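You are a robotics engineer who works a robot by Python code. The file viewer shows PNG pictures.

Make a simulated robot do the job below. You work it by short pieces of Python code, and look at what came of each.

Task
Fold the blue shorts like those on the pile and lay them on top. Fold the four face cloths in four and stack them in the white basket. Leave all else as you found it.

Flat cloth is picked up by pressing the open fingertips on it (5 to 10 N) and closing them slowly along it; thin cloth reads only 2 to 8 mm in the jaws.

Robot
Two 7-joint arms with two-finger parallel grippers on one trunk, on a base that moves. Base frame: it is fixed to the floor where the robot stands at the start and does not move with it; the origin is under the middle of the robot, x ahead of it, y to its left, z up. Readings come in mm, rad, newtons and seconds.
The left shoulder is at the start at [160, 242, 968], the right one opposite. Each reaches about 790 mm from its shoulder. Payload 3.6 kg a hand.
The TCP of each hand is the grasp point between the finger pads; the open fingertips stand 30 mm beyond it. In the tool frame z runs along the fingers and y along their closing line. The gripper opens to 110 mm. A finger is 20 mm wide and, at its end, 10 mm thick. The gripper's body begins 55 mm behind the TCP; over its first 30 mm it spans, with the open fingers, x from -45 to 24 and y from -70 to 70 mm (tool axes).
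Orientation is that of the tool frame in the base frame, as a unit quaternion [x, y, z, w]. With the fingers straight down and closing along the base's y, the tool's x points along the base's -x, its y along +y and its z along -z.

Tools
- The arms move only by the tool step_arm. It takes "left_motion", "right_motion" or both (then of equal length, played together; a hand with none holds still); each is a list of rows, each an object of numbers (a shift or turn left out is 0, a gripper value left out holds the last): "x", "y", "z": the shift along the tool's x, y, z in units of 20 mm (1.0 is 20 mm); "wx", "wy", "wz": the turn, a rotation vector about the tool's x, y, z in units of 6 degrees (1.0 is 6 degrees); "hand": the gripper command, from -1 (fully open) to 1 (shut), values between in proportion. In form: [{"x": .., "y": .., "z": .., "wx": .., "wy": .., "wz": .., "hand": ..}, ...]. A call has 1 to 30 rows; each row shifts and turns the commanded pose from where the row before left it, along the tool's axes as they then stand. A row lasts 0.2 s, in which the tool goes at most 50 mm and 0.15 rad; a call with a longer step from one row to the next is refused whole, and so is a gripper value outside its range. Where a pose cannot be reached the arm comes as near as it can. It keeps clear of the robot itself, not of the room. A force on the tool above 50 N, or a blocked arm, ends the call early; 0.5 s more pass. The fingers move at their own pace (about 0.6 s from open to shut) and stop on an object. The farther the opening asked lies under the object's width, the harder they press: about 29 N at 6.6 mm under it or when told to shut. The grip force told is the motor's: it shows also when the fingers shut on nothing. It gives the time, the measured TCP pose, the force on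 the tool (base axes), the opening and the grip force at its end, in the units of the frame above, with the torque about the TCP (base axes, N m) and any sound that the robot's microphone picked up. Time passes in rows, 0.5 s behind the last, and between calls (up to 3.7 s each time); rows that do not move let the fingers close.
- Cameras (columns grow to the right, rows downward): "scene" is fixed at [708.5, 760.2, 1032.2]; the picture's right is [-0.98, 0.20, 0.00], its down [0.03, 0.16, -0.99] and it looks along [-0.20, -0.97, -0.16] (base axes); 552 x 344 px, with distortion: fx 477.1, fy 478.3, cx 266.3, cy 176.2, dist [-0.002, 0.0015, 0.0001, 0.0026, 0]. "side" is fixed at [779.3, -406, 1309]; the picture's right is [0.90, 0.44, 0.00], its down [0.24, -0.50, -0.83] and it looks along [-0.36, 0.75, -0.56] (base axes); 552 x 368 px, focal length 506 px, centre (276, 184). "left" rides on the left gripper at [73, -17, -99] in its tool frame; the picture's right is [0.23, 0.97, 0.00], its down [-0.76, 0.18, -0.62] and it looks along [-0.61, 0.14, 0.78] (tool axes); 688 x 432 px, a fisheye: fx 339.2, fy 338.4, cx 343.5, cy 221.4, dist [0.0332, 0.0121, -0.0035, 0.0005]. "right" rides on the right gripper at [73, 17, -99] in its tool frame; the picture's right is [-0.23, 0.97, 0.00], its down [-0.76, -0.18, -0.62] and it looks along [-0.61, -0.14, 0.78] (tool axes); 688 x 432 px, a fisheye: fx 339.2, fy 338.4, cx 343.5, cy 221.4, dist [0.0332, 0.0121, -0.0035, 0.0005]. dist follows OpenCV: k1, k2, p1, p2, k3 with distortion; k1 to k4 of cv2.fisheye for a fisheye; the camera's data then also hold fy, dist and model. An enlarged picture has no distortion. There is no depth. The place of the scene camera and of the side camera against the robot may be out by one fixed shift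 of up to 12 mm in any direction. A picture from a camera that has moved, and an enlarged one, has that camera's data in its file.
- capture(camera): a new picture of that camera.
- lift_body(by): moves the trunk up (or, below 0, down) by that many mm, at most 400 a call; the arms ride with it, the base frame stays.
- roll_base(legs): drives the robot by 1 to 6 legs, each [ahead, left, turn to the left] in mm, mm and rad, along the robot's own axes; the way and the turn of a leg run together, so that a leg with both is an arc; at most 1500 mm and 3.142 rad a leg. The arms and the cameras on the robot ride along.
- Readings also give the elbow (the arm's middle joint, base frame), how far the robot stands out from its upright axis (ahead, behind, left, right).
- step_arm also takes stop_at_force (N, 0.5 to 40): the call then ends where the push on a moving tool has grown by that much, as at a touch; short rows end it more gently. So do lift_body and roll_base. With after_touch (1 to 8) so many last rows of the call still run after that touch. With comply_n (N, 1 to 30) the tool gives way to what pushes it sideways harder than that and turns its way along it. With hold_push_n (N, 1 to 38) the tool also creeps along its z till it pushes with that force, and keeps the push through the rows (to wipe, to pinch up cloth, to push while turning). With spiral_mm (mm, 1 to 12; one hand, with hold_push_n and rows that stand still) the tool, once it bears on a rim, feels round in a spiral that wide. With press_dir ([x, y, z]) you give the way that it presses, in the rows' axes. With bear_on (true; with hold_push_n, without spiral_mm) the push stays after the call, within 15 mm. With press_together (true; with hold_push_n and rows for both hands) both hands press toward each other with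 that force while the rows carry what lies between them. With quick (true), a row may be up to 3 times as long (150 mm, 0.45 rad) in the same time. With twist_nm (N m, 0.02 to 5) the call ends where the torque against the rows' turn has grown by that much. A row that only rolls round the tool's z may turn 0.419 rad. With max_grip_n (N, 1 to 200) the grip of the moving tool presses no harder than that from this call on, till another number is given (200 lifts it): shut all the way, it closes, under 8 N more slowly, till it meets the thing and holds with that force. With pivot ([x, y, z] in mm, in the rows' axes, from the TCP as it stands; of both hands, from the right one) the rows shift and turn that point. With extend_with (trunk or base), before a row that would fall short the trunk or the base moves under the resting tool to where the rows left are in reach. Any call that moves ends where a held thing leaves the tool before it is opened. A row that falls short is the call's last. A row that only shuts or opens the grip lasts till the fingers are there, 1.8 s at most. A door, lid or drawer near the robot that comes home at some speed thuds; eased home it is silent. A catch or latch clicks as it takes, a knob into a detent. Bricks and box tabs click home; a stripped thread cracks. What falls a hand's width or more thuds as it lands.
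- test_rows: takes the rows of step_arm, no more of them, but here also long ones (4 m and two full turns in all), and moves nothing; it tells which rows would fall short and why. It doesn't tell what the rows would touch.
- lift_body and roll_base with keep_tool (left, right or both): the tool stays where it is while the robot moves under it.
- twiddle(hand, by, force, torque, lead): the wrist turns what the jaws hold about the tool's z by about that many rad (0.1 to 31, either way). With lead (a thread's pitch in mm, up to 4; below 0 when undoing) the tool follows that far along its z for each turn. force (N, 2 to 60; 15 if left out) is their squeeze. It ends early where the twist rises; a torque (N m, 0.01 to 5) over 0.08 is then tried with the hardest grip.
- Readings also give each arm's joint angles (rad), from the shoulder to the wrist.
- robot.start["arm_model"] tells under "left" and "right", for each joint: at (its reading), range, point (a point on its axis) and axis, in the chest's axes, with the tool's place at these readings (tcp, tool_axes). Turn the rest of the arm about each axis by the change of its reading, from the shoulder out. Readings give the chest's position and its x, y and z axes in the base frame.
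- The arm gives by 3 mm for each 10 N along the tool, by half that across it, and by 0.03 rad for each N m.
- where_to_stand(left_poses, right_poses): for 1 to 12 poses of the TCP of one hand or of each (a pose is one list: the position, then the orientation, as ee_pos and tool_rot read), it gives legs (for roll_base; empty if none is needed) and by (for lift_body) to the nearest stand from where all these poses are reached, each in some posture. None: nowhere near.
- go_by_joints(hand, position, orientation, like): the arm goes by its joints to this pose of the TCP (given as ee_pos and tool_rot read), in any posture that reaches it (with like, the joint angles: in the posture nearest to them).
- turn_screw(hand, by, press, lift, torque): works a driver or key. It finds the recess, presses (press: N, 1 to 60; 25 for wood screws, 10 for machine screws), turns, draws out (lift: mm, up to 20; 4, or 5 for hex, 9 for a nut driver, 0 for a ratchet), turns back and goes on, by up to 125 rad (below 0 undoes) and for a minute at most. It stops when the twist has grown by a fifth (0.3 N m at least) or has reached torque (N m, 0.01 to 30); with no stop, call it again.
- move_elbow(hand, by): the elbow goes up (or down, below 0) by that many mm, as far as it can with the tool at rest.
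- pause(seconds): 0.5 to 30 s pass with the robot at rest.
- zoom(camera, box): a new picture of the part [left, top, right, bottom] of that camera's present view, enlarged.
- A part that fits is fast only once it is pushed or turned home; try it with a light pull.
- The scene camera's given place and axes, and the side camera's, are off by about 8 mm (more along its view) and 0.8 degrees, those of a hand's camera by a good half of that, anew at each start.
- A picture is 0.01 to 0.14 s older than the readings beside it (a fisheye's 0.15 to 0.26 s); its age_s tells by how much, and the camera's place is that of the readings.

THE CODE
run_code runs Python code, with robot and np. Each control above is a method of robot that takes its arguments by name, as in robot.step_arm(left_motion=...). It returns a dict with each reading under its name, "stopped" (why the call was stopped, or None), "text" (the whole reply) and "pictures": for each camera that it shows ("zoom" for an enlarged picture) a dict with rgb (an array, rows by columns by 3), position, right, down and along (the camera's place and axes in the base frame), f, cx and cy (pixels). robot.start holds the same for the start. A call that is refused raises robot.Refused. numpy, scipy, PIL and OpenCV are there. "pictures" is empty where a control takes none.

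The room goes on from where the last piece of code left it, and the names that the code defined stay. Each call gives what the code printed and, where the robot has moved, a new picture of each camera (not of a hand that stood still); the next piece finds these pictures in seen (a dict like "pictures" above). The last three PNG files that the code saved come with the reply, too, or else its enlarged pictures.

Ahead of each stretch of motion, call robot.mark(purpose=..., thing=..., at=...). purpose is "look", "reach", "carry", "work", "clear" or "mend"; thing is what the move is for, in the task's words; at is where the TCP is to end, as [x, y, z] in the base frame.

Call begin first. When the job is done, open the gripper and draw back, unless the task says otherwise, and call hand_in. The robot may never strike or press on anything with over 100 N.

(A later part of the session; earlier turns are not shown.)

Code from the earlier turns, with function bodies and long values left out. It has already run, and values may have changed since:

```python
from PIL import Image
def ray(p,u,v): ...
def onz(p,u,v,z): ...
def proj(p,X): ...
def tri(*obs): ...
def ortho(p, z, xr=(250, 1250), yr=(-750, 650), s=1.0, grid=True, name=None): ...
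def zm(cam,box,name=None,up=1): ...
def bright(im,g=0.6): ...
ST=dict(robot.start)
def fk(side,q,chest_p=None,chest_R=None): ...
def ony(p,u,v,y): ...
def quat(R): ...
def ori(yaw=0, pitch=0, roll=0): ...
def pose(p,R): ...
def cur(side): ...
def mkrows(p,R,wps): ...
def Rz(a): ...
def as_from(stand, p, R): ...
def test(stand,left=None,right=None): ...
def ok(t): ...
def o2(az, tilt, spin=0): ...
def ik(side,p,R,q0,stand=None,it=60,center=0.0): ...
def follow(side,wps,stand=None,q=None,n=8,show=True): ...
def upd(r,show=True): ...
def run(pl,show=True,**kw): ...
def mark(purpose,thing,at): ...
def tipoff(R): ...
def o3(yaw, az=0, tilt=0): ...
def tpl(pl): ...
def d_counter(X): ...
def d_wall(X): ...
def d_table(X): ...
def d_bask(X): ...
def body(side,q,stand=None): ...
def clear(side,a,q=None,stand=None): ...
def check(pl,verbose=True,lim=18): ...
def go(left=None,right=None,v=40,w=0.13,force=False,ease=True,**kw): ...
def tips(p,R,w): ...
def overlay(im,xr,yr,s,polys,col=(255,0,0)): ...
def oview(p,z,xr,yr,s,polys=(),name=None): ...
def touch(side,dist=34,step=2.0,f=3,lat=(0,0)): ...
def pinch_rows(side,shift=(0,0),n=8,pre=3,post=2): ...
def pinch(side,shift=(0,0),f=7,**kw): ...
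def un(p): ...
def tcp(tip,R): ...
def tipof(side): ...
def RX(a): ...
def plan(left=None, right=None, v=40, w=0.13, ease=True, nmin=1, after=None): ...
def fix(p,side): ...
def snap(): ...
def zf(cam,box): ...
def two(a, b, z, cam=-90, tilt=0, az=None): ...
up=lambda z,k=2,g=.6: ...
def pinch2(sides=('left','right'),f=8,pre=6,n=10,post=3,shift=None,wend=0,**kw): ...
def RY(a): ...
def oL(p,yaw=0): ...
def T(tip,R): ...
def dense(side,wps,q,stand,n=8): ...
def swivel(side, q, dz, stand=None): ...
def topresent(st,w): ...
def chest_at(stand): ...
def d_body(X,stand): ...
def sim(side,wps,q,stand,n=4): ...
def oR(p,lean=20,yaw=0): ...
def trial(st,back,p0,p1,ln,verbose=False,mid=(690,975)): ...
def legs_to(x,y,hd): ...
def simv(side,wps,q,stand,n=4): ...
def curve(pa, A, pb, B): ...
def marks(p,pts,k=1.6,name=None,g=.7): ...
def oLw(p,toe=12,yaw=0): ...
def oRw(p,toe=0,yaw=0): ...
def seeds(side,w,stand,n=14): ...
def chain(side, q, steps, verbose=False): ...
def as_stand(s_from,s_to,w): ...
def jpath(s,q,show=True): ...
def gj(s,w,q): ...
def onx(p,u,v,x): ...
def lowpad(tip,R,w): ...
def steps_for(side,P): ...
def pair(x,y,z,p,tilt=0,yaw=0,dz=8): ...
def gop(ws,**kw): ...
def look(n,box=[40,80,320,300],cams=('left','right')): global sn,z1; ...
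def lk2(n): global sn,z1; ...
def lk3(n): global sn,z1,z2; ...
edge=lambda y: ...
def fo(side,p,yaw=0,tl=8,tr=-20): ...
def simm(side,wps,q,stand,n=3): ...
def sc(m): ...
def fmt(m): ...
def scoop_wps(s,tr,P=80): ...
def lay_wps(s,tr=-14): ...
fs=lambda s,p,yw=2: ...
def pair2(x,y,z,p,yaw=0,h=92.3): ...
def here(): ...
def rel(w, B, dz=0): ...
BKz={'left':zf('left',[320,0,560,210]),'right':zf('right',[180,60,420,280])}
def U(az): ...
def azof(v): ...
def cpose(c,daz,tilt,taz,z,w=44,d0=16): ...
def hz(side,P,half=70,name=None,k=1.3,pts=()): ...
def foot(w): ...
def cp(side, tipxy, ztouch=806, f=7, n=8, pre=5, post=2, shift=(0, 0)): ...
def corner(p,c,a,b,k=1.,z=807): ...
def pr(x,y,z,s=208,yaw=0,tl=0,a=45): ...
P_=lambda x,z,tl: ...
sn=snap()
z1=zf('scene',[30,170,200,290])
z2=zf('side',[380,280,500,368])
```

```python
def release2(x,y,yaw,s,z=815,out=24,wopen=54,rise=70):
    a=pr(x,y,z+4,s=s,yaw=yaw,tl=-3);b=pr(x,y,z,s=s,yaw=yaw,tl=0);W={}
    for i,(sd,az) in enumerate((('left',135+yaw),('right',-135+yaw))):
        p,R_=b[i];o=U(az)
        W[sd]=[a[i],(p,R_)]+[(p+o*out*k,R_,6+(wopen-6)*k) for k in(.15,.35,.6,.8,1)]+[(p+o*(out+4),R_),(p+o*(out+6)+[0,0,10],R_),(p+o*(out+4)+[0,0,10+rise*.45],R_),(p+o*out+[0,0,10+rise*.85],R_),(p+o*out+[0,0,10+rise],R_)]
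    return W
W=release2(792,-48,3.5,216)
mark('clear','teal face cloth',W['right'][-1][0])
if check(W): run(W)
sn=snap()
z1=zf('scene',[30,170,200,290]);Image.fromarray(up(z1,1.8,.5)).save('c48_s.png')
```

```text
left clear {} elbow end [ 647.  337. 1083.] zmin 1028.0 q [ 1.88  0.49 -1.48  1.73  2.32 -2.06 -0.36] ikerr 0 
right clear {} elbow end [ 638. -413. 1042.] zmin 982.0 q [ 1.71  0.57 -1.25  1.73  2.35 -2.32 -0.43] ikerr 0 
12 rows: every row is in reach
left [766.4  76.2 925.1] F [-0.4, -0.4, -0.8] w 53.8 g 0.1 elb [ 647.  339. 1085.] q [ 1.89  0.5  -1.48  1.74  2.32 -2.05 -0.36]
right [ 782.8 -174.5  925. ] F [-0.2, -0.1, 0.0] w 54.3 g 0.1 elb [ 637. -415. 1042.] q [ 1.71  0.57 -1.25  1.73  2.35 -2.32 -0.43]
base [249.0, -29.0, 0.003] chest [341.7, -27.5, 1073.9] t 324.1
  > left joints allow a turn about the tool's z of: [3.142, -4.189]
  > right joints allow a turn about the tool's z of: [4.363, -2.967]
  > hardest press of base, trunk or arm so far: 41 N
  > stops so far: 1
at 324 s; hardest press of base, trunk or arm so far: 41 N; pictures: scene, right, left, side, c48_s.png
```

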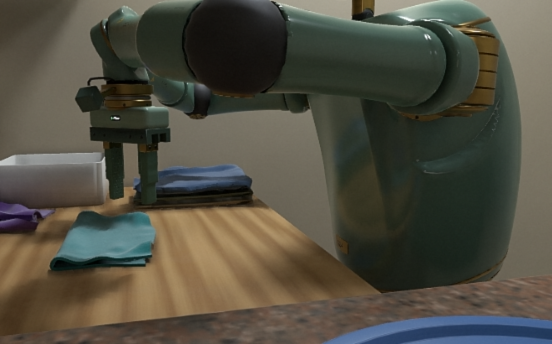

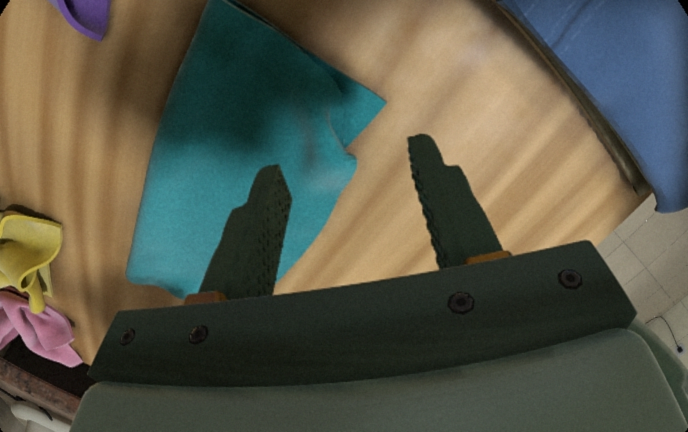

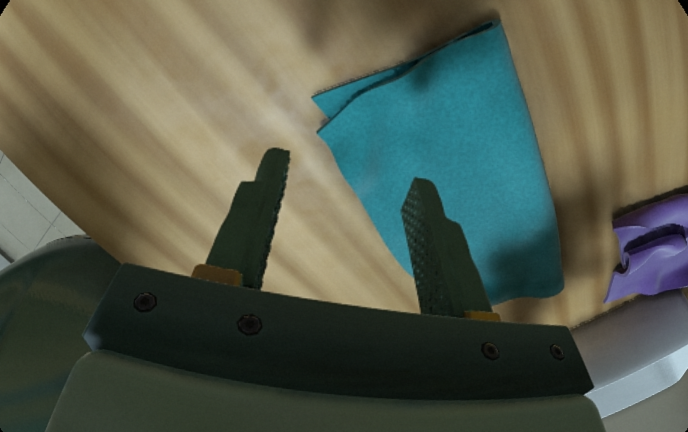

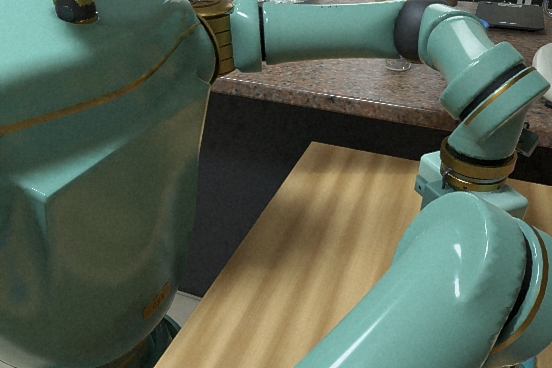

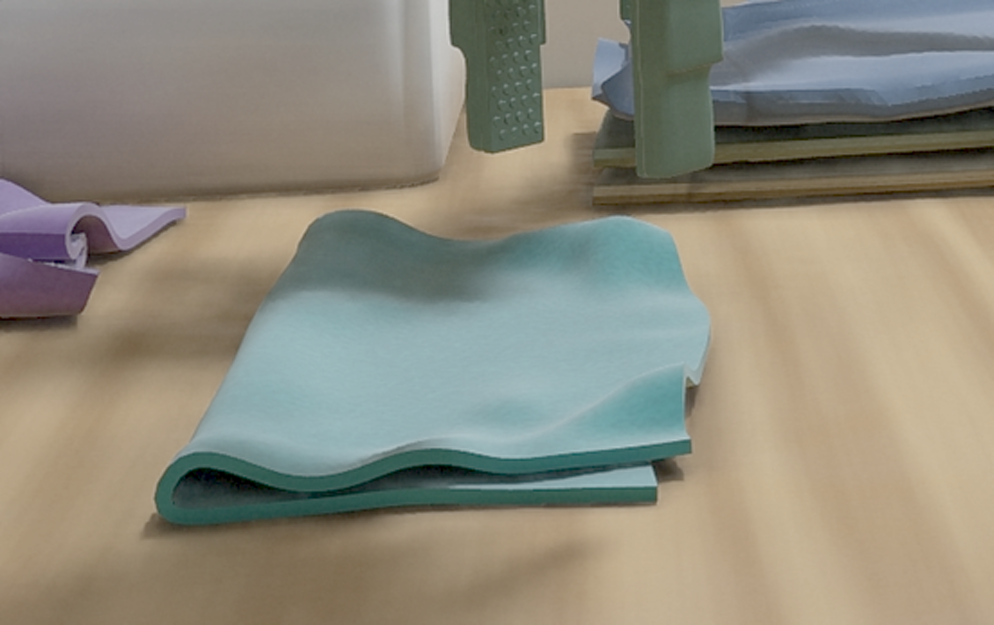

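```python
def ov2(xr,yr,name,z=811,s=2):
    a=oview(sn['left'],z,xr,yr,s);b=oview(sn['right'],z,xr,yr,s)
    Image.fromarray(np.vstack([a,b])).save(name)
ov2((700,930),(-250,150),'c49_o.png',s=2.4)
zb=hz('right',[790,-160,812],90,'c49_r.png',1.2)
```

```text
at 324 s; hardest press of base, trunk or arm so far: 41 N; pictures: c49_o.png, c49_r.png
```

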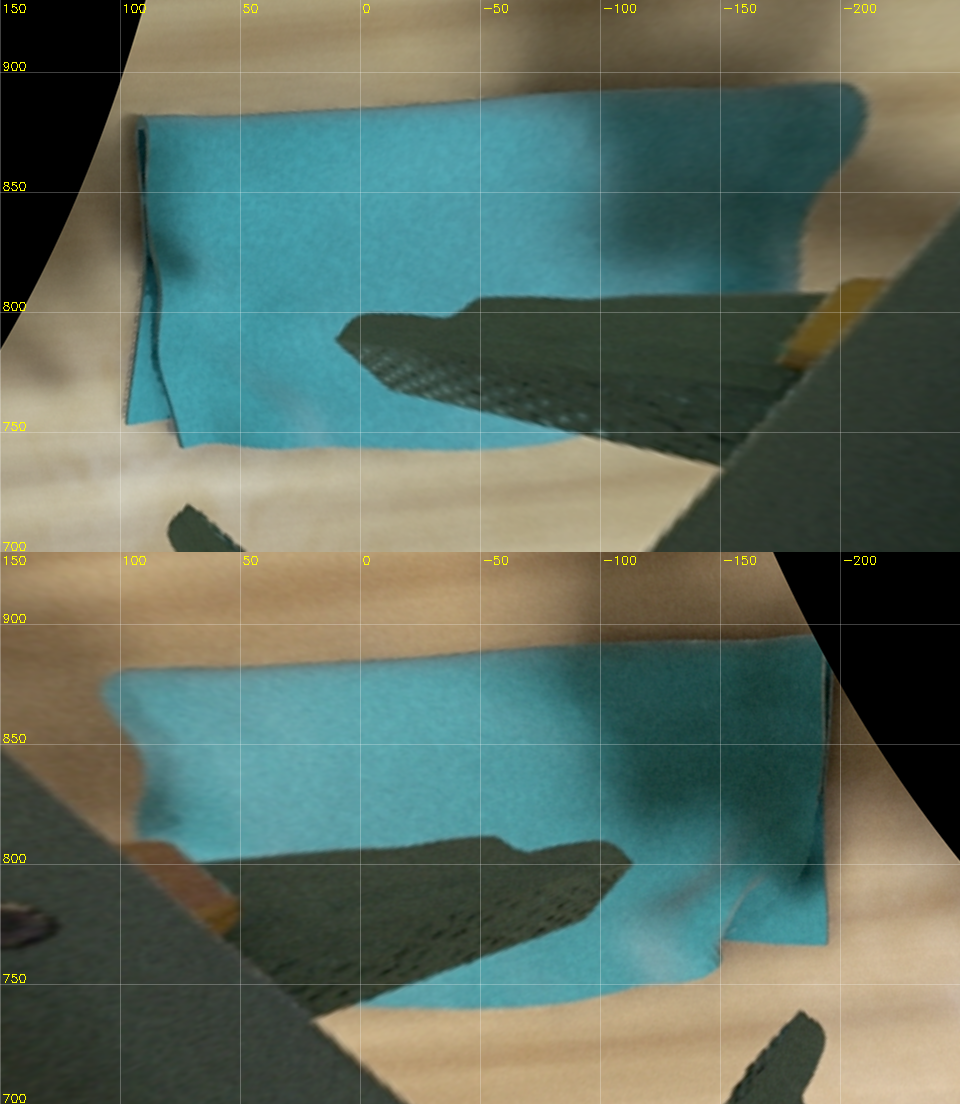

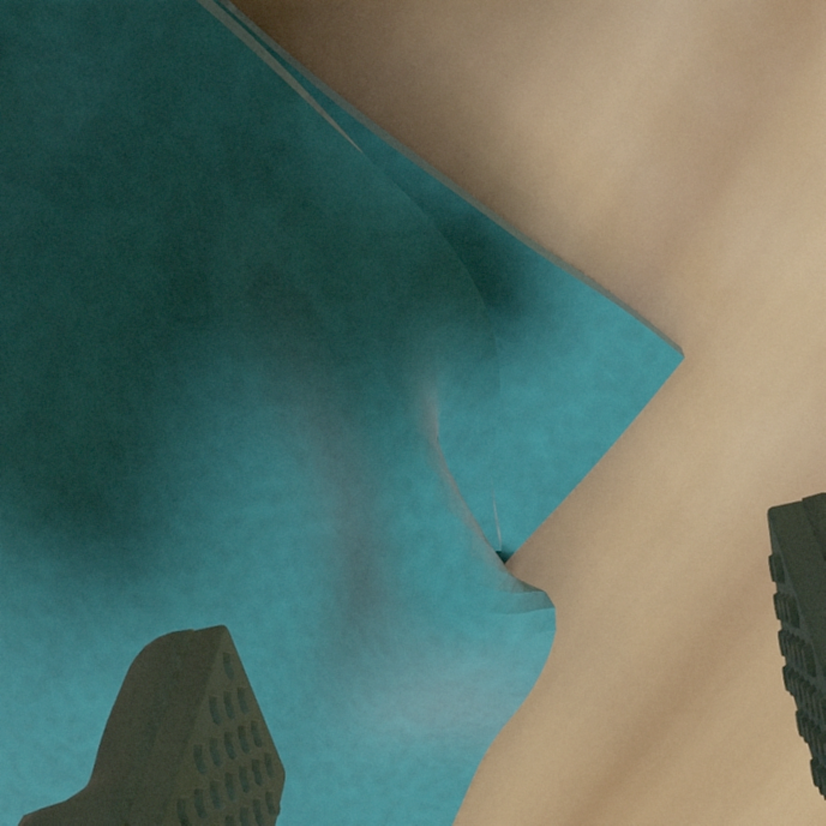

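```python
Image.fromarray(up(BKz['left'],1.3,.9)).save('c50_l.png');Image.fromarray(up(BKz['right'],1.3,.9)).save('c50_r.png')
zs=zf('scene',[0,140,130,225]);Image.fromarray(up(zs,1.6,.8)).save('c50_s.png')
```

```text
at 324 s; hardest press of base, trunk or arm so far: 41 N; pictures: c50_l.png, c50_r.png, c50_s.png
```

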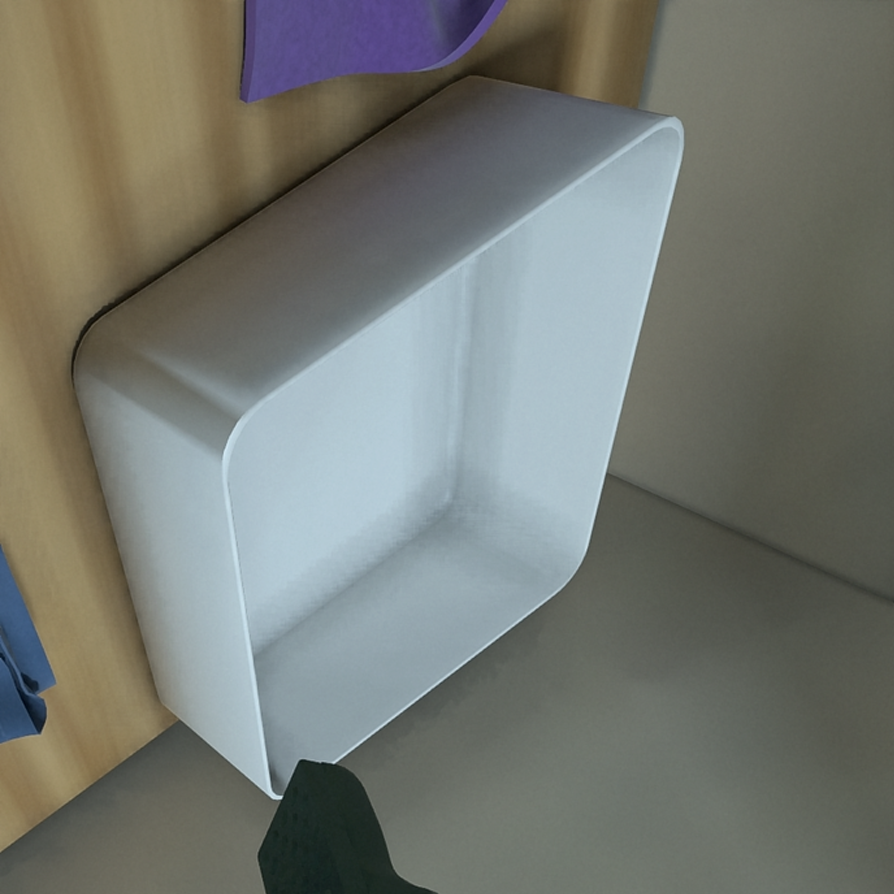

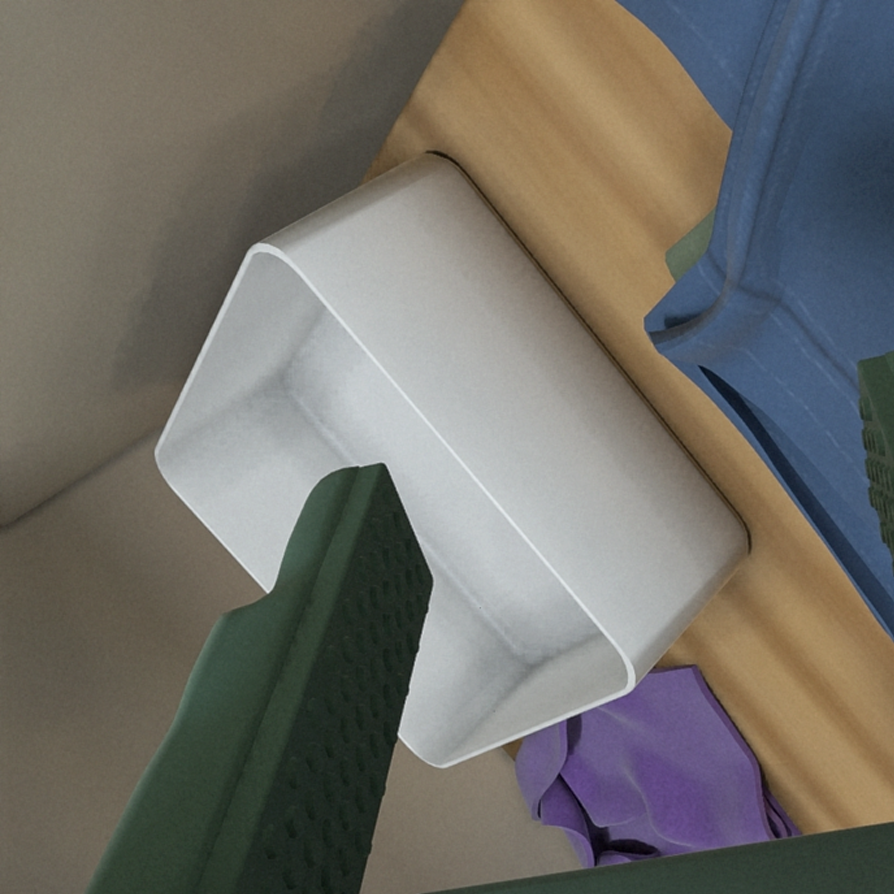

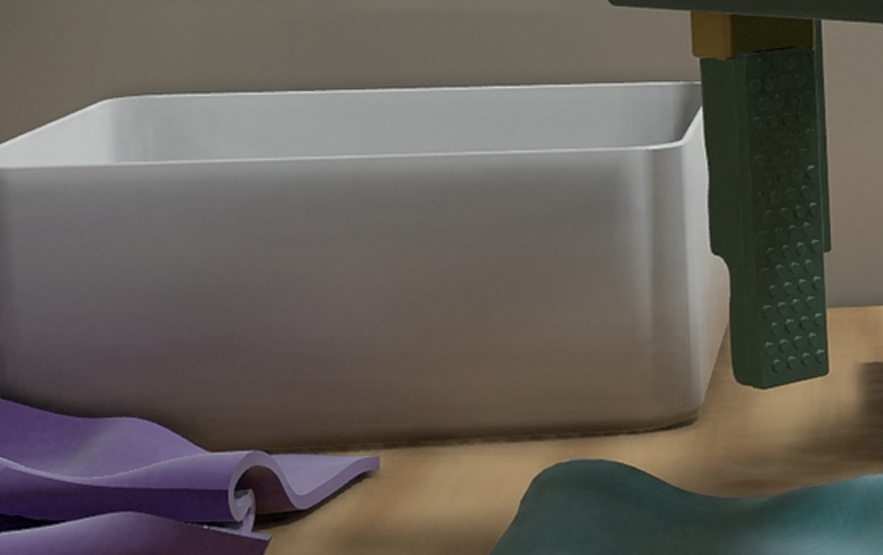

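```python
k=1.3
for nm,a,b in(('near-left',(232,428),(634,686)),('far-left',(680,120),(441,767)),('far-right',(580,573),(156,458)),('near-right',(276,797),(258,246))):
    print(nm,tri((BKz['left'],a[0]/k,a[1]/k),(BKz['right'],b[0]/k,b[1]/k)))
for zz in(890,900):
    print(zz,'L',[onz(BKz['left'],u/k,v/k,zz)[:2].round().tolist() for u,v in[(225,480),(268,770),(270,392),(640,135),(678,170),(592,540),(550,598),(340,755)]])
    print(zz,'R',[onz(BKz['right'],u/k,v/k,zz)[:2].round().tolist() for u,v in[(300,275),(615,645),(238,275),(162,440),(600,703),(470,760),(175,490)]])
print('foot L',[onz(BKz['left'],u/k,v/k,802)[:2].round().tolist() for u,v in[(76,400),(158,695),(115,305),(450,85)]])
print('foot R',[onz(BKz['right'],u/k,v/k,802)[:2].round().tolist() for u,v in[(468,178),(740,515)]])
print('scene height',ony(zs,640/1.6,148/1.6,-345).round(),ony(zs,640/1.6,430/1.6,-345).round())
```

```text
near-left (array([ 882.2, -349.3,  894.6]), [1.6, 1.6])
far-left (array([1098.1, -333.8,  895.4]), [5.3, 5.3])
far-right (array([1130.8, -569.3,  887.4]), [4.1, 4.1])
near-right (array([ 901.9, -581.5,  888.2]), [1.3, 1.3])
890 L [[883.0, -372.0], [894.0, -550.0], [906.0, -350.0], [1093.0, -338.0], [1125.0, -362.0], [1137.0, -550.0], [1110.0, -575.0], [946.0, -580.0]]
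890 R [[891.0, -562.0], [878.0, -368.0], [927.0, -582.0], [1093.0, -569.0], [917.0, -344.0], [1061.0, -332.0], [1124.0, -548.0]]
900 L [[875.0, -364.0], [886.0, -535.0], [897.0, -342.0], [1077.0, -331.0], [1108.0, -354.0], [1120.0, -535.0], [1094.0, -559.0], [936.0, -564.0]]
900 R [[876.0, -559.0], [864.0, -373.0], [911.0, -578.0], [1070.0, -566.0], [901.0, -349.0], [1040.0, -337.0], [1100.0, -545.0]]
foot L [[876.0, -368.0], [889.0, -552.0], [902.0, -342.0], [1085.0, -331.0]]
foot R [[875.0, -558.0], [862.0, -371.0]]
scene height [ 873. -345.  890.] [ 878. -345.  792.]
at 324 s; hardest press of base, trunk or arm so far: 41 N; pictures: none, as the robot has not moved
```

```python
BC=np.array([998.,-457]);BH=np.array([117.,118.]);BZ=898
def d_bask(X):
    Y=(X[:,:2]-BC)@Rz(3.6)[:2,:2];d=np.abs(Y)-BH
    sd=np.linalg.norm(np.maximum(d,0),axis=1)+np.minimum(d.max(1),0)
    return np.hypot(np.maximum(np.abs(sd)-3,0),np.maximum(X[:,2]-BZ,0))
def hand_pts(p,R_,w,side='right'):
    P=[[x,y,z] for x in(-45,-10,24) for y in np.linspace(-70,70,15) for z in(-55,-85)]
    P+=[[x,s*(w/2+t),z] for x in(-11,11) for s in(1,-1) for t,z in((0,30),(10,30),(10,5),(16,0),(16,-25),(18,-50))]
    sg=17 if side=='right' else -17
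    P+=[[80+a,sg+b,-106+c] for a in(-22,22) for b in(-22,22) for c in(-22,22)]
    return p+np.array(P)@R_.T
def mid_pose(c,yaw,z,w=60,tilt=0):
    R_=o2(yaw,tilt);return (np.r_[c[0],c[1],z]+tipoff(R_),R_,w)
wM=mid_pose((822,-50),3,824)
mark('reach','teal face cloth',wM[0])
pL,RL=cur('left')
go([(pL+[0,50,10],RL),T([790,190,940],o2(30,15))],[(wM[0]+[-8,-25,50],o2(-10,0),60),wM[:2]],v=35,show=False)
cp('right',(822,-50),ztouch=811,f=8,pre=4)
sn=snap()
z1=zf('scene',[30,170,200,290]);Image.fromarray(up(z1,1.8,.5)).save('c51_s.png')
```

```text
left clear {} elbow end [ 603.  410. 1091.] zmin 1084.0 q [ 1.91  0.76 -1.4   1.91  2.23 -2.23 -0.71] ikerr 0 
right clear {} elbow end [ 656. -273.  964.] zmin 964.0 q [ 1.45  0.1  -1.04  1.31  1.99 -2.45 -1.23] ikerr 0 
9 rows: every row is in reach
left [783.4 185.7 966. ] F [-0.6, 0.1, -1.0] w 53.8 g 0.1 elb [ 604.  409. 1094.] q [ 1.93  0.76 -1.42  1.91  2.24 -2.23 -0.7 ]
right [821.9 -49.8 841.4] F [-1.9, -1.3, 8.7] w 10.1 g 23.8 elb [ 653. -272.  953.] q [ 1.42  0.09 -1.02  1.31  1.94 -2.44 -1.25]
base [249.0, -29.0, 0.003] chest [341.4, -27.6, 1073.6] t 331.7
  > right joints allow a turn about the tool's z of: [5.061, -1.92]
  > hardest press of base, trunk or arm so far: 41 N
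  > stops so far: 1
tip at [822.  -49.7 811.4]
at 332 s; hardest press of base, trunk or arm so far: 41 N; pictures: scene, right, left, side, c51_s.png
```

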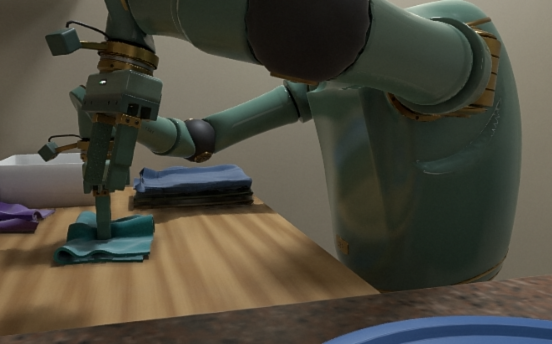

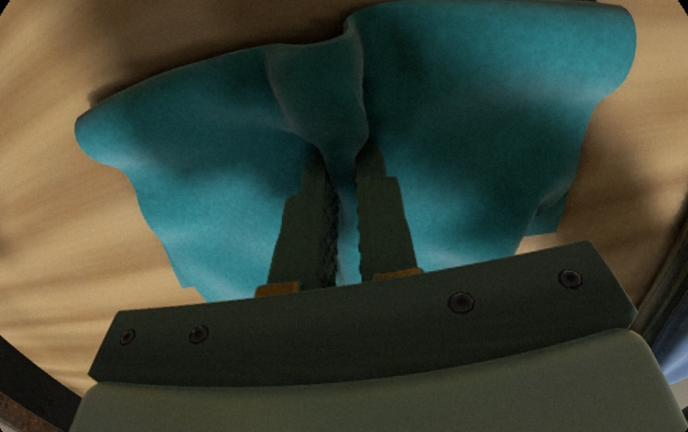

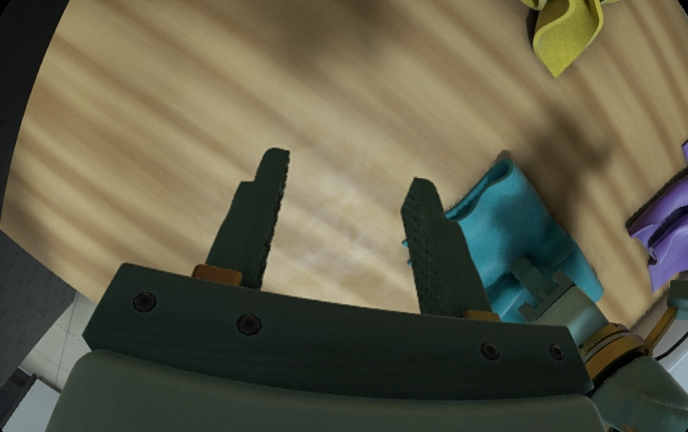

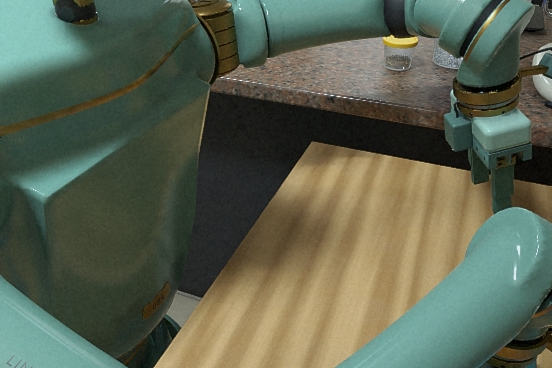

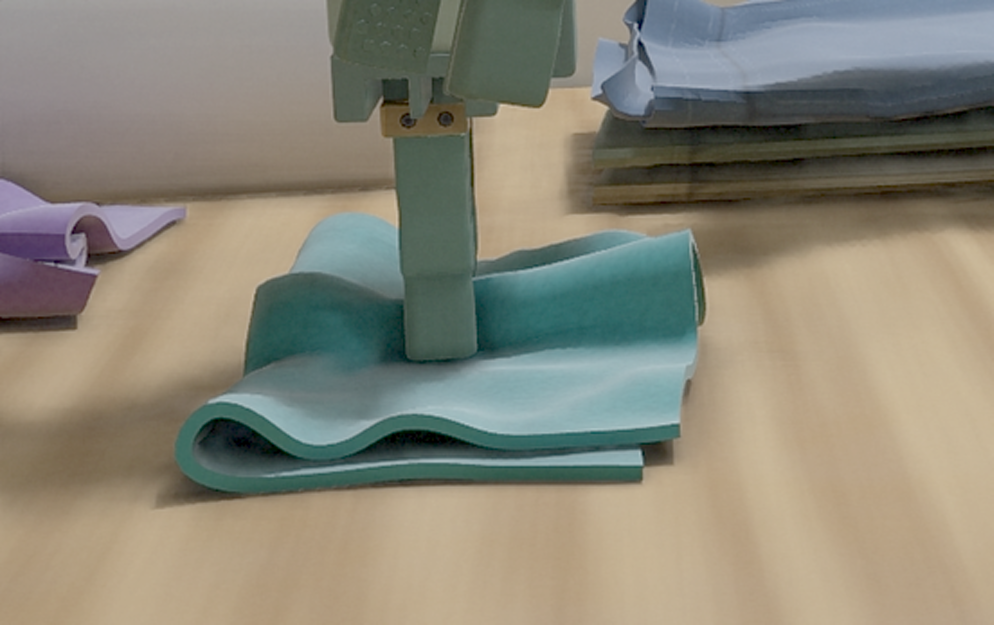

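```python
mark('work','teal face cloth',[830,-60,1020])
p,R_=cur('right')
go(None,[(p+[0,0,100],R_),(p+[0,-8,165],o2(-5,0))],v=28)
sn=snap()
z1=zf('scene',[20,90,200,260]);Image.fromarray(up(z1,1.6,.5)).save('c52_s.png')
zb=zf('left',[420,150,688,400]);Image.fromarray(up(zb,1.2,.6)).save('c52_l.png')
```

```text
right clear {} elbow end [ 673. -283. 1092.] zmin 963.0 q [ 1.88  0.13 -1.18  1.23  2.5  -2.55 -0.94] ikerr 0 
7 rows: every row is in reach
left [784.3 185.8 965.4] F [-0.4, 0.1, -0.8] w 53.8 g 0.0 elb [ 604.  409. 1094.] q [ 1.93  0.76 -1.42  1.92  2.24 -2.23 -0.7 ]
right [ 822.7  -57.3 1003.6] F [-0.4, 0.2, -0.7] w 9.8 g 22.5 elb [ 672. -288. 1103.] q [ 1.92  0.15 -1.26  1.24  2.48 -2.44 -1.02]
base [249.0, -29.0, 0.003] chest [342.2, -27.5, 1073.3] t 333.7
  > right joints allow a turn about the tool's z of: [4.712, -2.269]
  > hardest press of base, trunk or arm so far: 41 N
  > stops so far: 1
at 335 s; hardest press of base, trunk or arm so far: 41 N; pictures: scene, right, side, c52_s.png, c52_l.png
```

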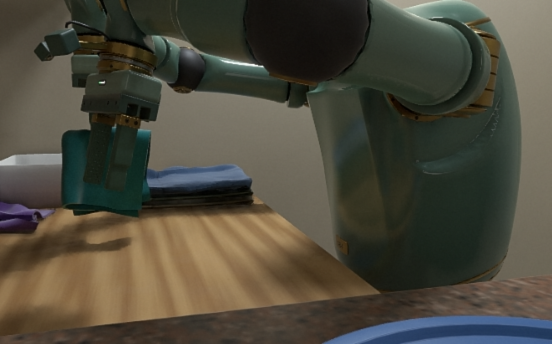

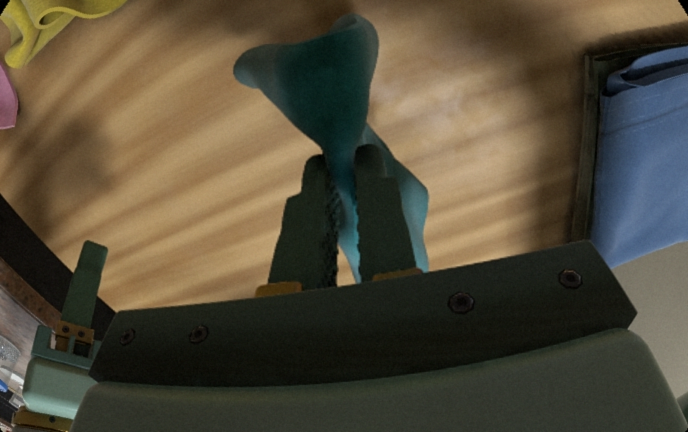

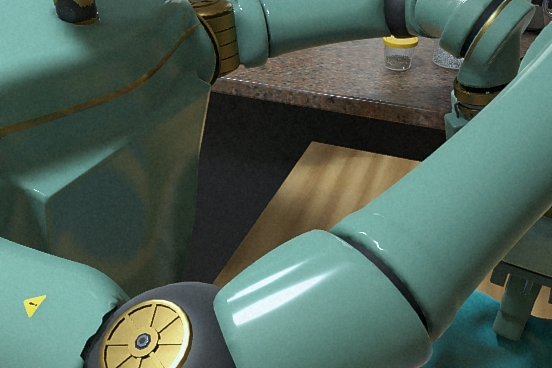

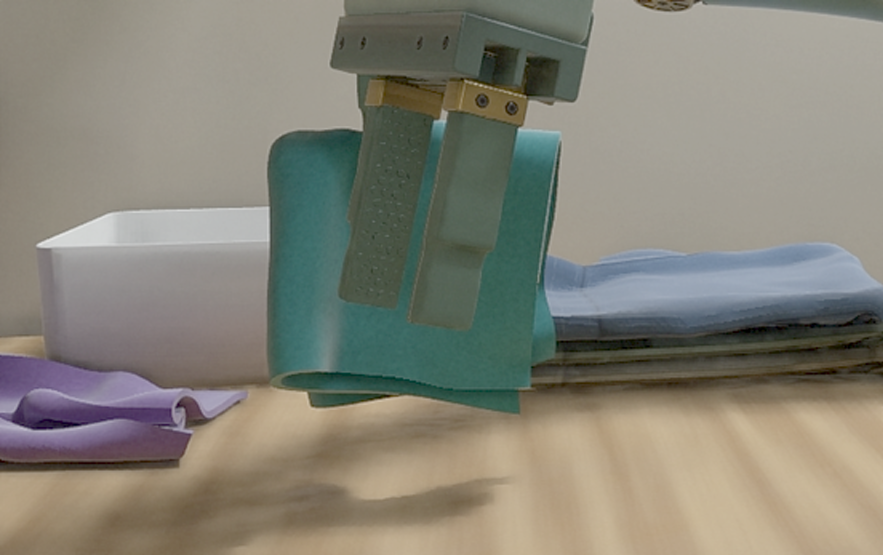

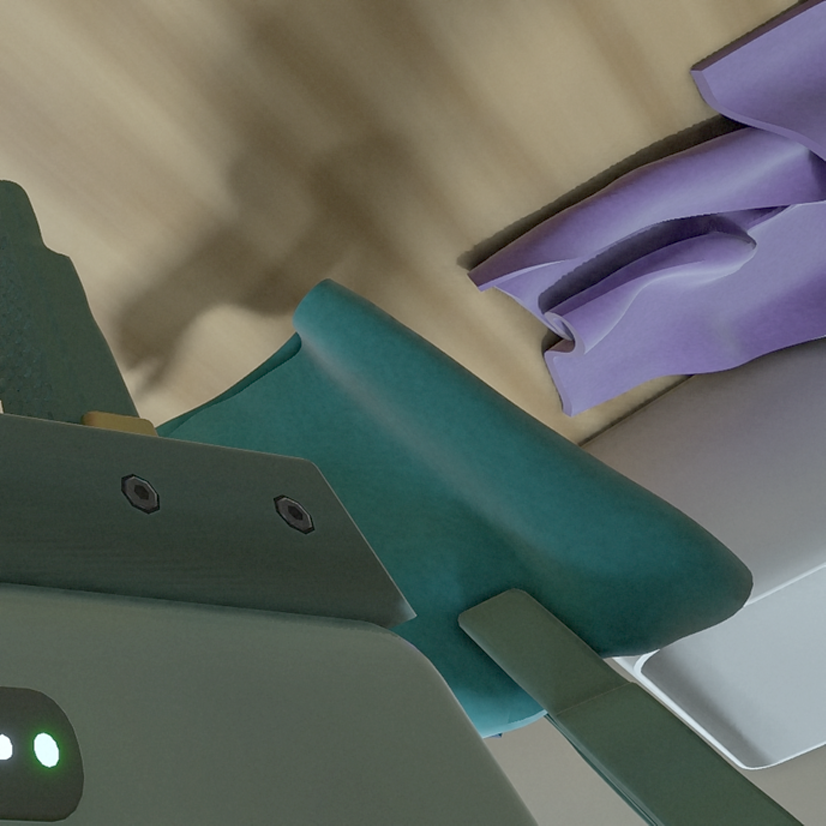

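```python
C=(262,-165,0)
def bp(x,z,t,y=None): 
    y=BC[1]+(x-BC[0])*0.063 if y is None else y
    return T([x,y+4,z],oRw(t,0,3.6))
LAY=[bp(1022,1045,38),bp(1036,935,40),bp(1004,912,38),bp(978,888,34),bp(958,860,28)]
q=simv('right',[as_stand(here(),here(),rel(LAY[0],C))],np.array(ST['right_joint angles']),None)
q=simv('right',LAY,q,C)
for w in LAY:
    for o in(10,34):
        X=hand_pts(w[0],w[1],o);print(round(d_bask(X).min()),round(d_wall(X).min()),end=' | ')
    print()
```

```text
right [ 994. -314. 1065.] [ 1.81  0.56 -0.94  1.12  1.56 -1.79 -0.66] wall 131 body 196 jl 0.56 err 0 elb [ 640. -413. 1077.] cnt 704 tab 216
   right [1006. -452. 1065.] [ 1.81  0.56 -0.94  1.12  1.56 -1.79 -0.66] wall -6 body 245 jl 0.96 err 0 elb [ 652. -550. 1077.] cnt 839 tab 216
   right [1019. -452.  955.] [ 1.59  0.6  -0.97  1.21  1.35 -1.5  -0.73] wall -17 body 246 jl 0.98 err 0 elb [ 640. -562. 1016.] cnt 839 tab 156
   right [ 988. -454.  932.] [ 1.52  0.69 -0.98  1.38  1.38 -1.54 -0.63] wall -39 body 249 jl 1.02 err 0 elb [ 622. -585. 1002.] cnt 841 tab 143
   right [ 963. -455.  910.] [ 1.48  0.73 -0.99  1.46  1.43 -1.6  -0.57] wall -49 body 251 jl 1.06 err 0 elb [ 611. -596.  995.] cnt 843 tab 136
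   right [ 946. -456.  883.] [ 1.46  0.74 -1.02  1.46  1.51 -1.66 -0.54] wall -51 body 253 jl 1.06 err 0 elb [ 609. -598.  991.] cnt 843 tab 131
167 26 | 162 26 | 
71 26 | 71 26 | 
38 26 | 38 26 | 
18 27 | 18 27 | 
10 27 | 10 27 |
at 335 s; hardest press of base, trunk or arm so far: 41 N; pictures: none, as the robot has not moved
```

```python
res=[]
q0=np.array(ST['right_joint angles'])
for cy in(-130,-90,-50,-10,30):
  for cd in(0,-10,-20,-30):
    for mg in(0,):
      cx=round(edge(cy)-228-abs(cd)*.4);C=(cx,cy,cd)
      q1,m1=simm('right',[rel(LAY[0],C)],q0,None,4)
      for e in(0,-50,60):
        q2=swivel('right',q1,e,C)[0] if e else q1
        q3,m=simm('right',LAY,q2,C,2)
        res.append((min(m['wall'],m['jl']*250,m1['jl']*250,80)-abs(e)*.1-(1e3 if max(m['err'],m1['err'])>3 else 0),C,e,m,q3))
res.sort(key=lambda a:-a[0])
for a in res[:10]: print(round(a[0]),a[1],a[2],fmt(a[3]),a[4].round(2))
```

```text
78 (251, -10, 0) 0 {'wall': 78, 'hwall': 26, 'bask': 13, 'jl': np.float64(0.64), 'err': 0} [ 1.41  0.85 -0.82  1.13  1.57 -1.58 -1.04]
74 (252, -90, -10) -50 {'wall': 79, 'hwall': 26, 'tab': 76, 'bask': 13, 'jl': np.float64(0.4), 'err': 0} [ 1.31  0.01  0.07  1.05  0.73 -1.97 -1.19]
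74 (254, -130, -10) -50 {'wall': 79, 'hwall': 26, 'tab': 67, 'bask': 13, 'jl': np.float64(0.34), 'err': 0} [ 1.27 -0.06  0.04  1.11  0.7  -2.01 -1.11]
74 (251, -10, 0) -50 {'wall': 79, 'hwall': 26, 'tab': 65, 'bask': 13, 'jl': np.float64(0.64), 'err': 0} [ 1.22  0.38  0.15  1.13  0.99 -2.06 -1.22]
74 (253, -50, 0) -50 {'wall': 79, 'hwall': 26, 'tab': 49, 'bask': 13, 'jl': np.float64(0.71), 'err': 0} [ 1.18  0.31  0.14  1.25  0.99 -2.13 -1.12]
74 (256, -90, 0) -50 {'wall': 79, 'hwall': 26, 'tab': 37, 'bask': 13, 'jl': np.float64(0.63), 'err': 0} [ 1.14  0.23  0.13  1.34  0.97 -2.2  -1.02]
71 (258, -130, 0) -50 {'wall': 76, 'hwall': 26, 'tab': 37, 'bask': 13, 'jl': np.float64(0.67), 'err': 0} [ 1.13  0.33 -0.12  1.4   1.14 -2.16 -0.81]
62 (251, -10, 0) 60 {'wall': 68, 'hwall': 26, 'bask': 13, 'jl': np.float64(0.51), 'err': 0} [ 2.07  0.91 -2.06  1.13  2.04 -1.02 -1.17]
41 (253, -50, 0) 0 {'wall': 41, 'hwall': 26, 'bask': 13, 'jl': np.float64(0.82), 'err': 0} [ 1.41  0.84 -0.87  1.25  1.55 -1.6  -0.9 ]
40 (248, 30, 0) 0 {'wall': 79, 'hwall': 27, 'bask': 13, 'jl': np.float64(0.16), 'err': 1} [ 1.44  0.84 -0.78  0.98  1.57 -1.56 -1.2 ]
at 335 s; hardest press of base, trunk or arm so far: 41 N; pictures: none, as the robot has not moved
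```

```python
mark('carry','teal face cloth',LAY[1][0])
go(None,[T([880,-200,1035],o2(-40,15)),T([990,-410,1048],oRw(34,0,3.6)),bp(1022,1000,38),bp(1030,945,40)],v=40)
sn=snap()
zb=hz('right',[1020,-457,860],170,'c53_r.png',1.4)
z1=zf('scene',[0,90,160,225]);Image.fromarray(up(z1,1.6,.5)).save('c53_s.png')
```

```text
right clear {'hand-wall': 26} elbow end [ 610. -458. 1042.] zmin 1042.0 q [ 1.67  0.73 -0.99  0.91  1.54 -1.36 -1.16] ikerr 0 
17 rows: every row is in reach
left [784.2 185.5 965.5] F [-0.5, -0.1, -1.0] w 53.8 g 0.1 elb [ 604.  409. 1094.] q [ 1.93  0.76 -1.42  1.92  2.24 -2.23 -0.7 ]
right [1012.4 -452.2  964.5] F [-0.1, 0.0, -0.3] w 9.2 g 21.9 elb [ 608. -461. 1044.] q [ 1.68  0.74 -1.02  0.93  1.54 -1.35 -1.14]
base [249.0, -29.0, 0.003] chest [342.1, -27.9, 1073.3] t 339.2
  > right joints allow a turn about the tool's z of: [4.014, -1.745]
  > hardest press of base, trunk or arm so far: 41 N
  > stops so far: 1
at 340 s; hardest press of base, trunk or arm so far: 41 N; pictures: scene, right, side, c53_r.png, c53_s.png
```

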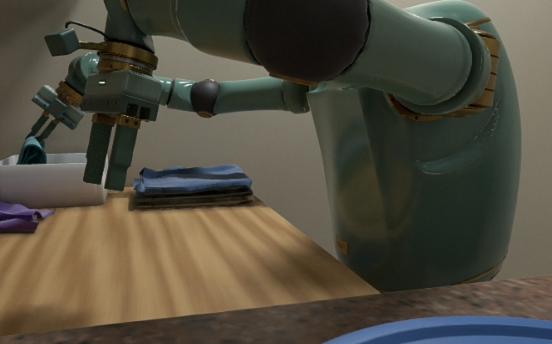

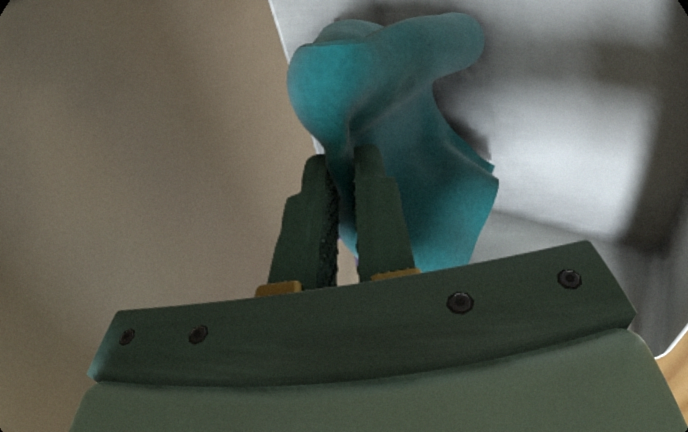

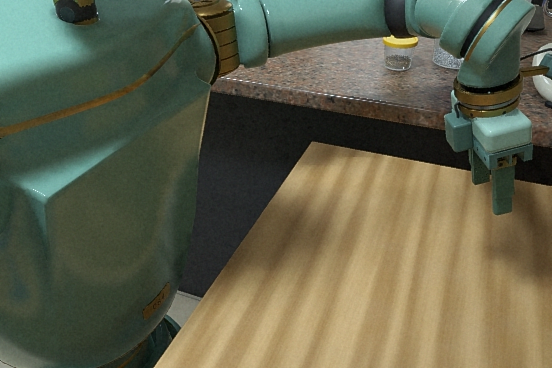

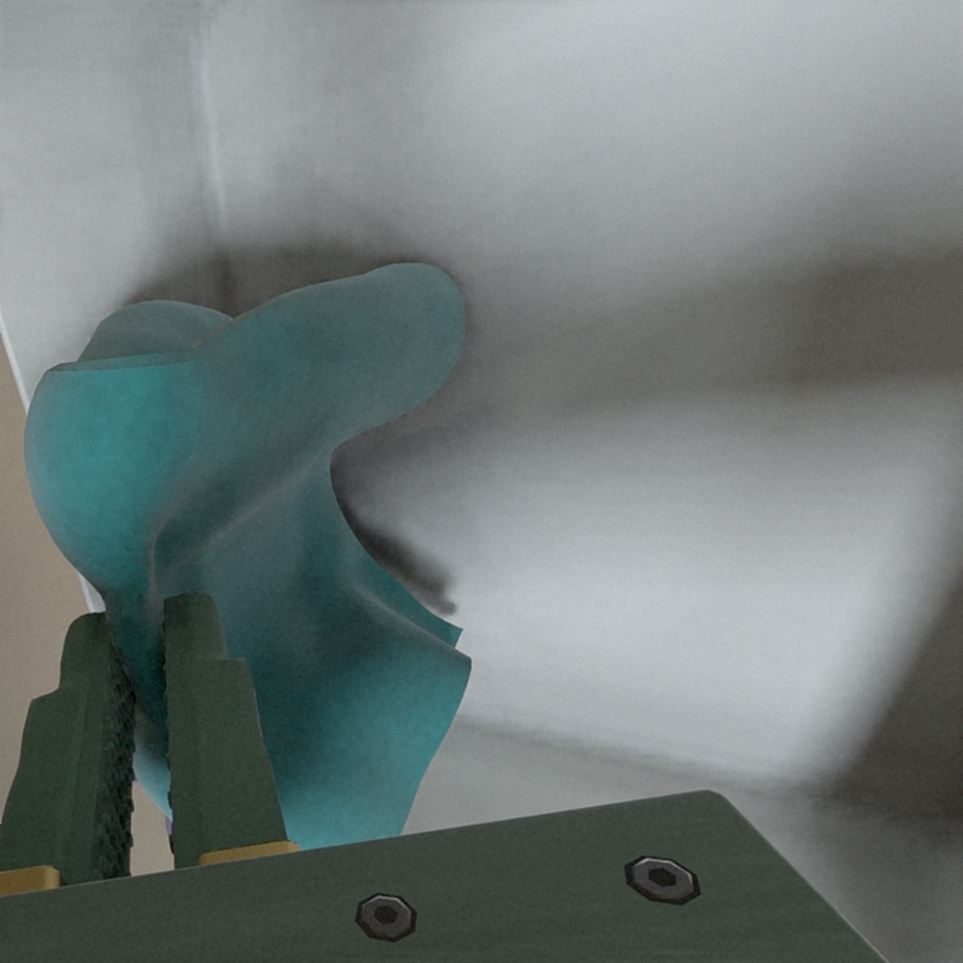

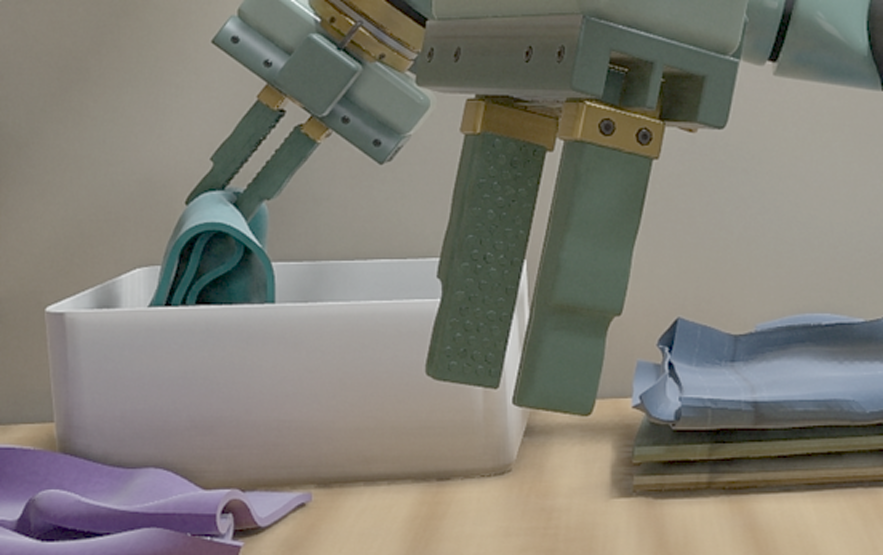

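```python
mark('carry','teal face cloth',bp(975,893,35)[0])
go(None,[bp(1040,938,42),bp(1012,925,42),bp(985,908,39),bp(968,888,35)],v=14)
sn=snap()
zb=hz('right',[1000,-457,850],170,'c54_r.png',1.3)
z1=zf('scene',[0,110,130,215]);Image.fromarray(up(z1,1.5,.5)).save('c54_s.png')
```

```text
right clear {'arm-wall': 44, 'hand-wall': 27, 'hand-basket': 22} elbow end [ 562. -505. 1019.] zmin 1019.0 q [ 1.53  0.94 -1.05  1.25  1.58 -1.37 -0.98] ikerr 0 
9 rows: every row is in reach
left [784.3 185.7 965.2] F [-0.7, 0.4, -1.2] w 53.8 g 0.0 elb [ 604.  409. 1094.] q [ 1.93  0.76 -1.42  1.92  2.24 -2.23 -0.7 ]
right [ 953.8 -455.8  909.7] F [-0.1, 0.0, -0.1] w 9.2 g 21.2 elb [ 562. -505. 1017.] q [ 1.52  0.94 -1.03  1.25  1.59 -1.37 -0.99]
base [249.0, -29.0, 0.003] chest [342.2, -27.6, 1073.3] t 342.6
  > right joints allow a turn about the tool's z of: [4.014, -1.92]
  > hardest press of base, trunk or arm so far: 41 N
  > stops so far: 1
at 343 s; hardest press of base, trunk or arm so far: 41 N; pictures: scene, right, side, c54_r.png, c54_s.png
```

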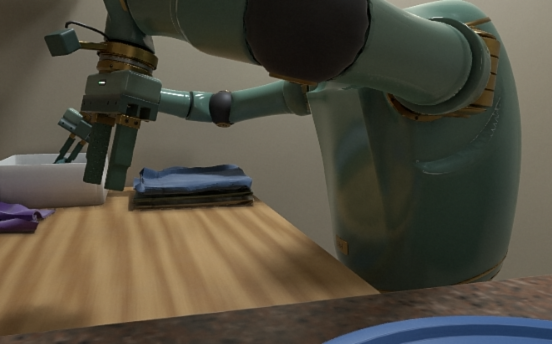

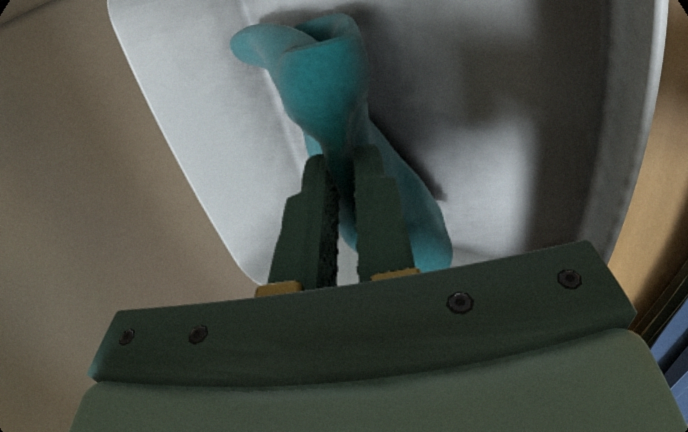

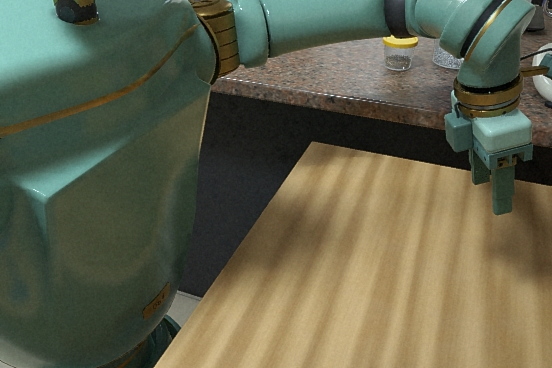

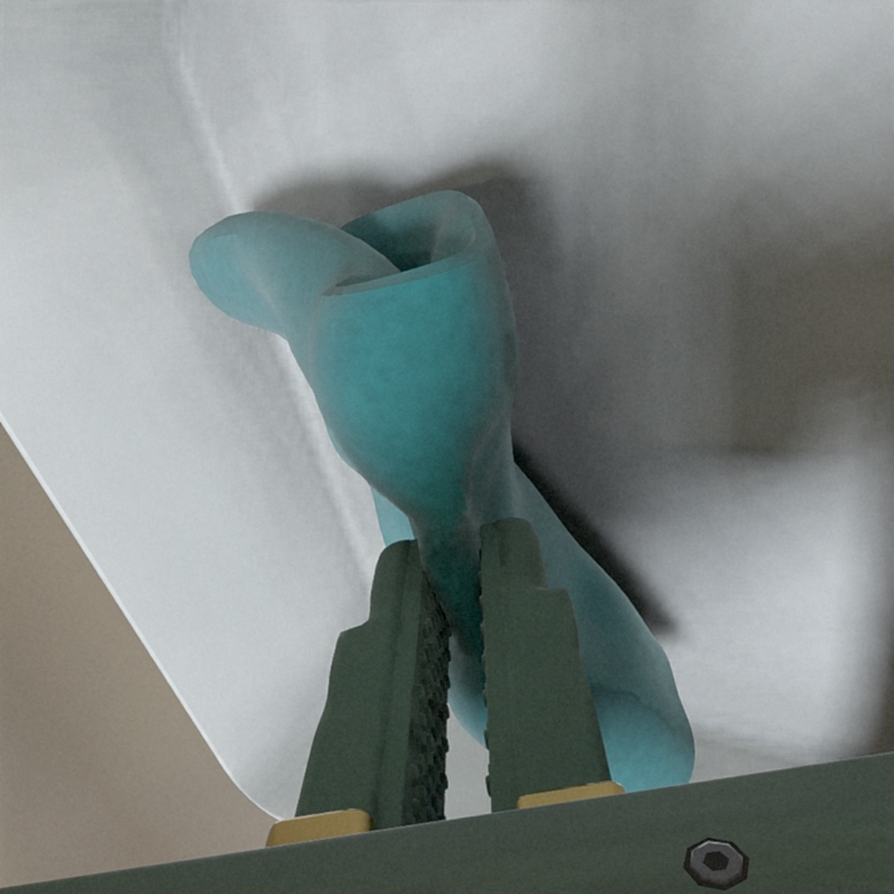

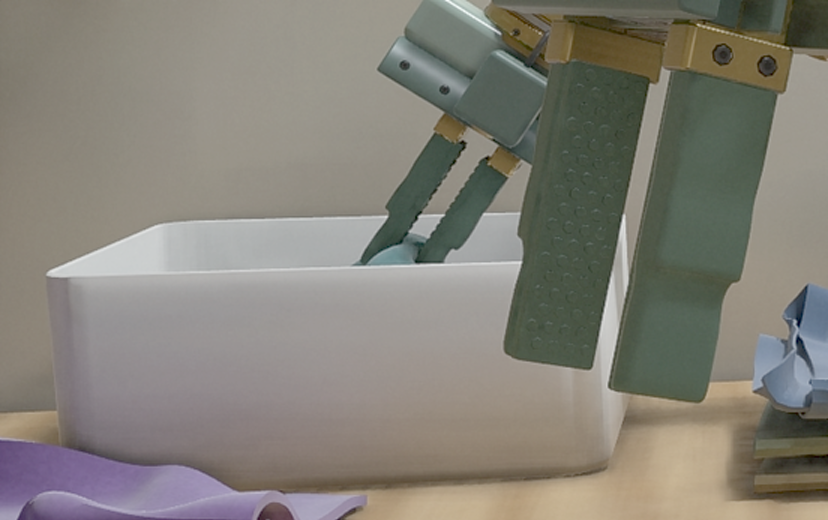

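```python
ws=[bp(961,870,31),bp(960,848,22)]
for w in ws: print([round(d_bask(hand_pts(w[0],w[1],o)).min()) for o in(10,30)])
mark('carry','teal face cloth',ws[-1][0])
go(None,ws,v=12)
zb=hz('right',[1000,-457,830],170,'c55_r.png',1.3)
```

```text
[15, 15]
[5, 5]
right clear {'arm-wall': 46, 'hand-wall': 26, 'arm-basket': 63, 'hand-basket': 6} elbow end [ 592. -476. 1018.] zmin 1015.0 q [ 1.57  0.81 -1.09  1.02  1.69 -1.58 -1.02] ikerr 0 BAD
5 rows: every row is in reach
Traceback (most recent call last):
  File "code153", line 4, in <module>
    go(None,ws,v=12)
    ~~^^^^^^^^^^^^^^
  File "code17", line 51, in go
    if not check(pl,True) and not force: raise RuntimeError('not in reach or not clear')
                                         ^^^^^^^^^^^^^^^^^^^^^^^^^^^^^^^^^^^^^^^^^^^^^^^
RuntimeError: not in reach or not clear
at 343 s; hardest press of base, trunk or arm so far: 41 N; pictures: scene, side
```

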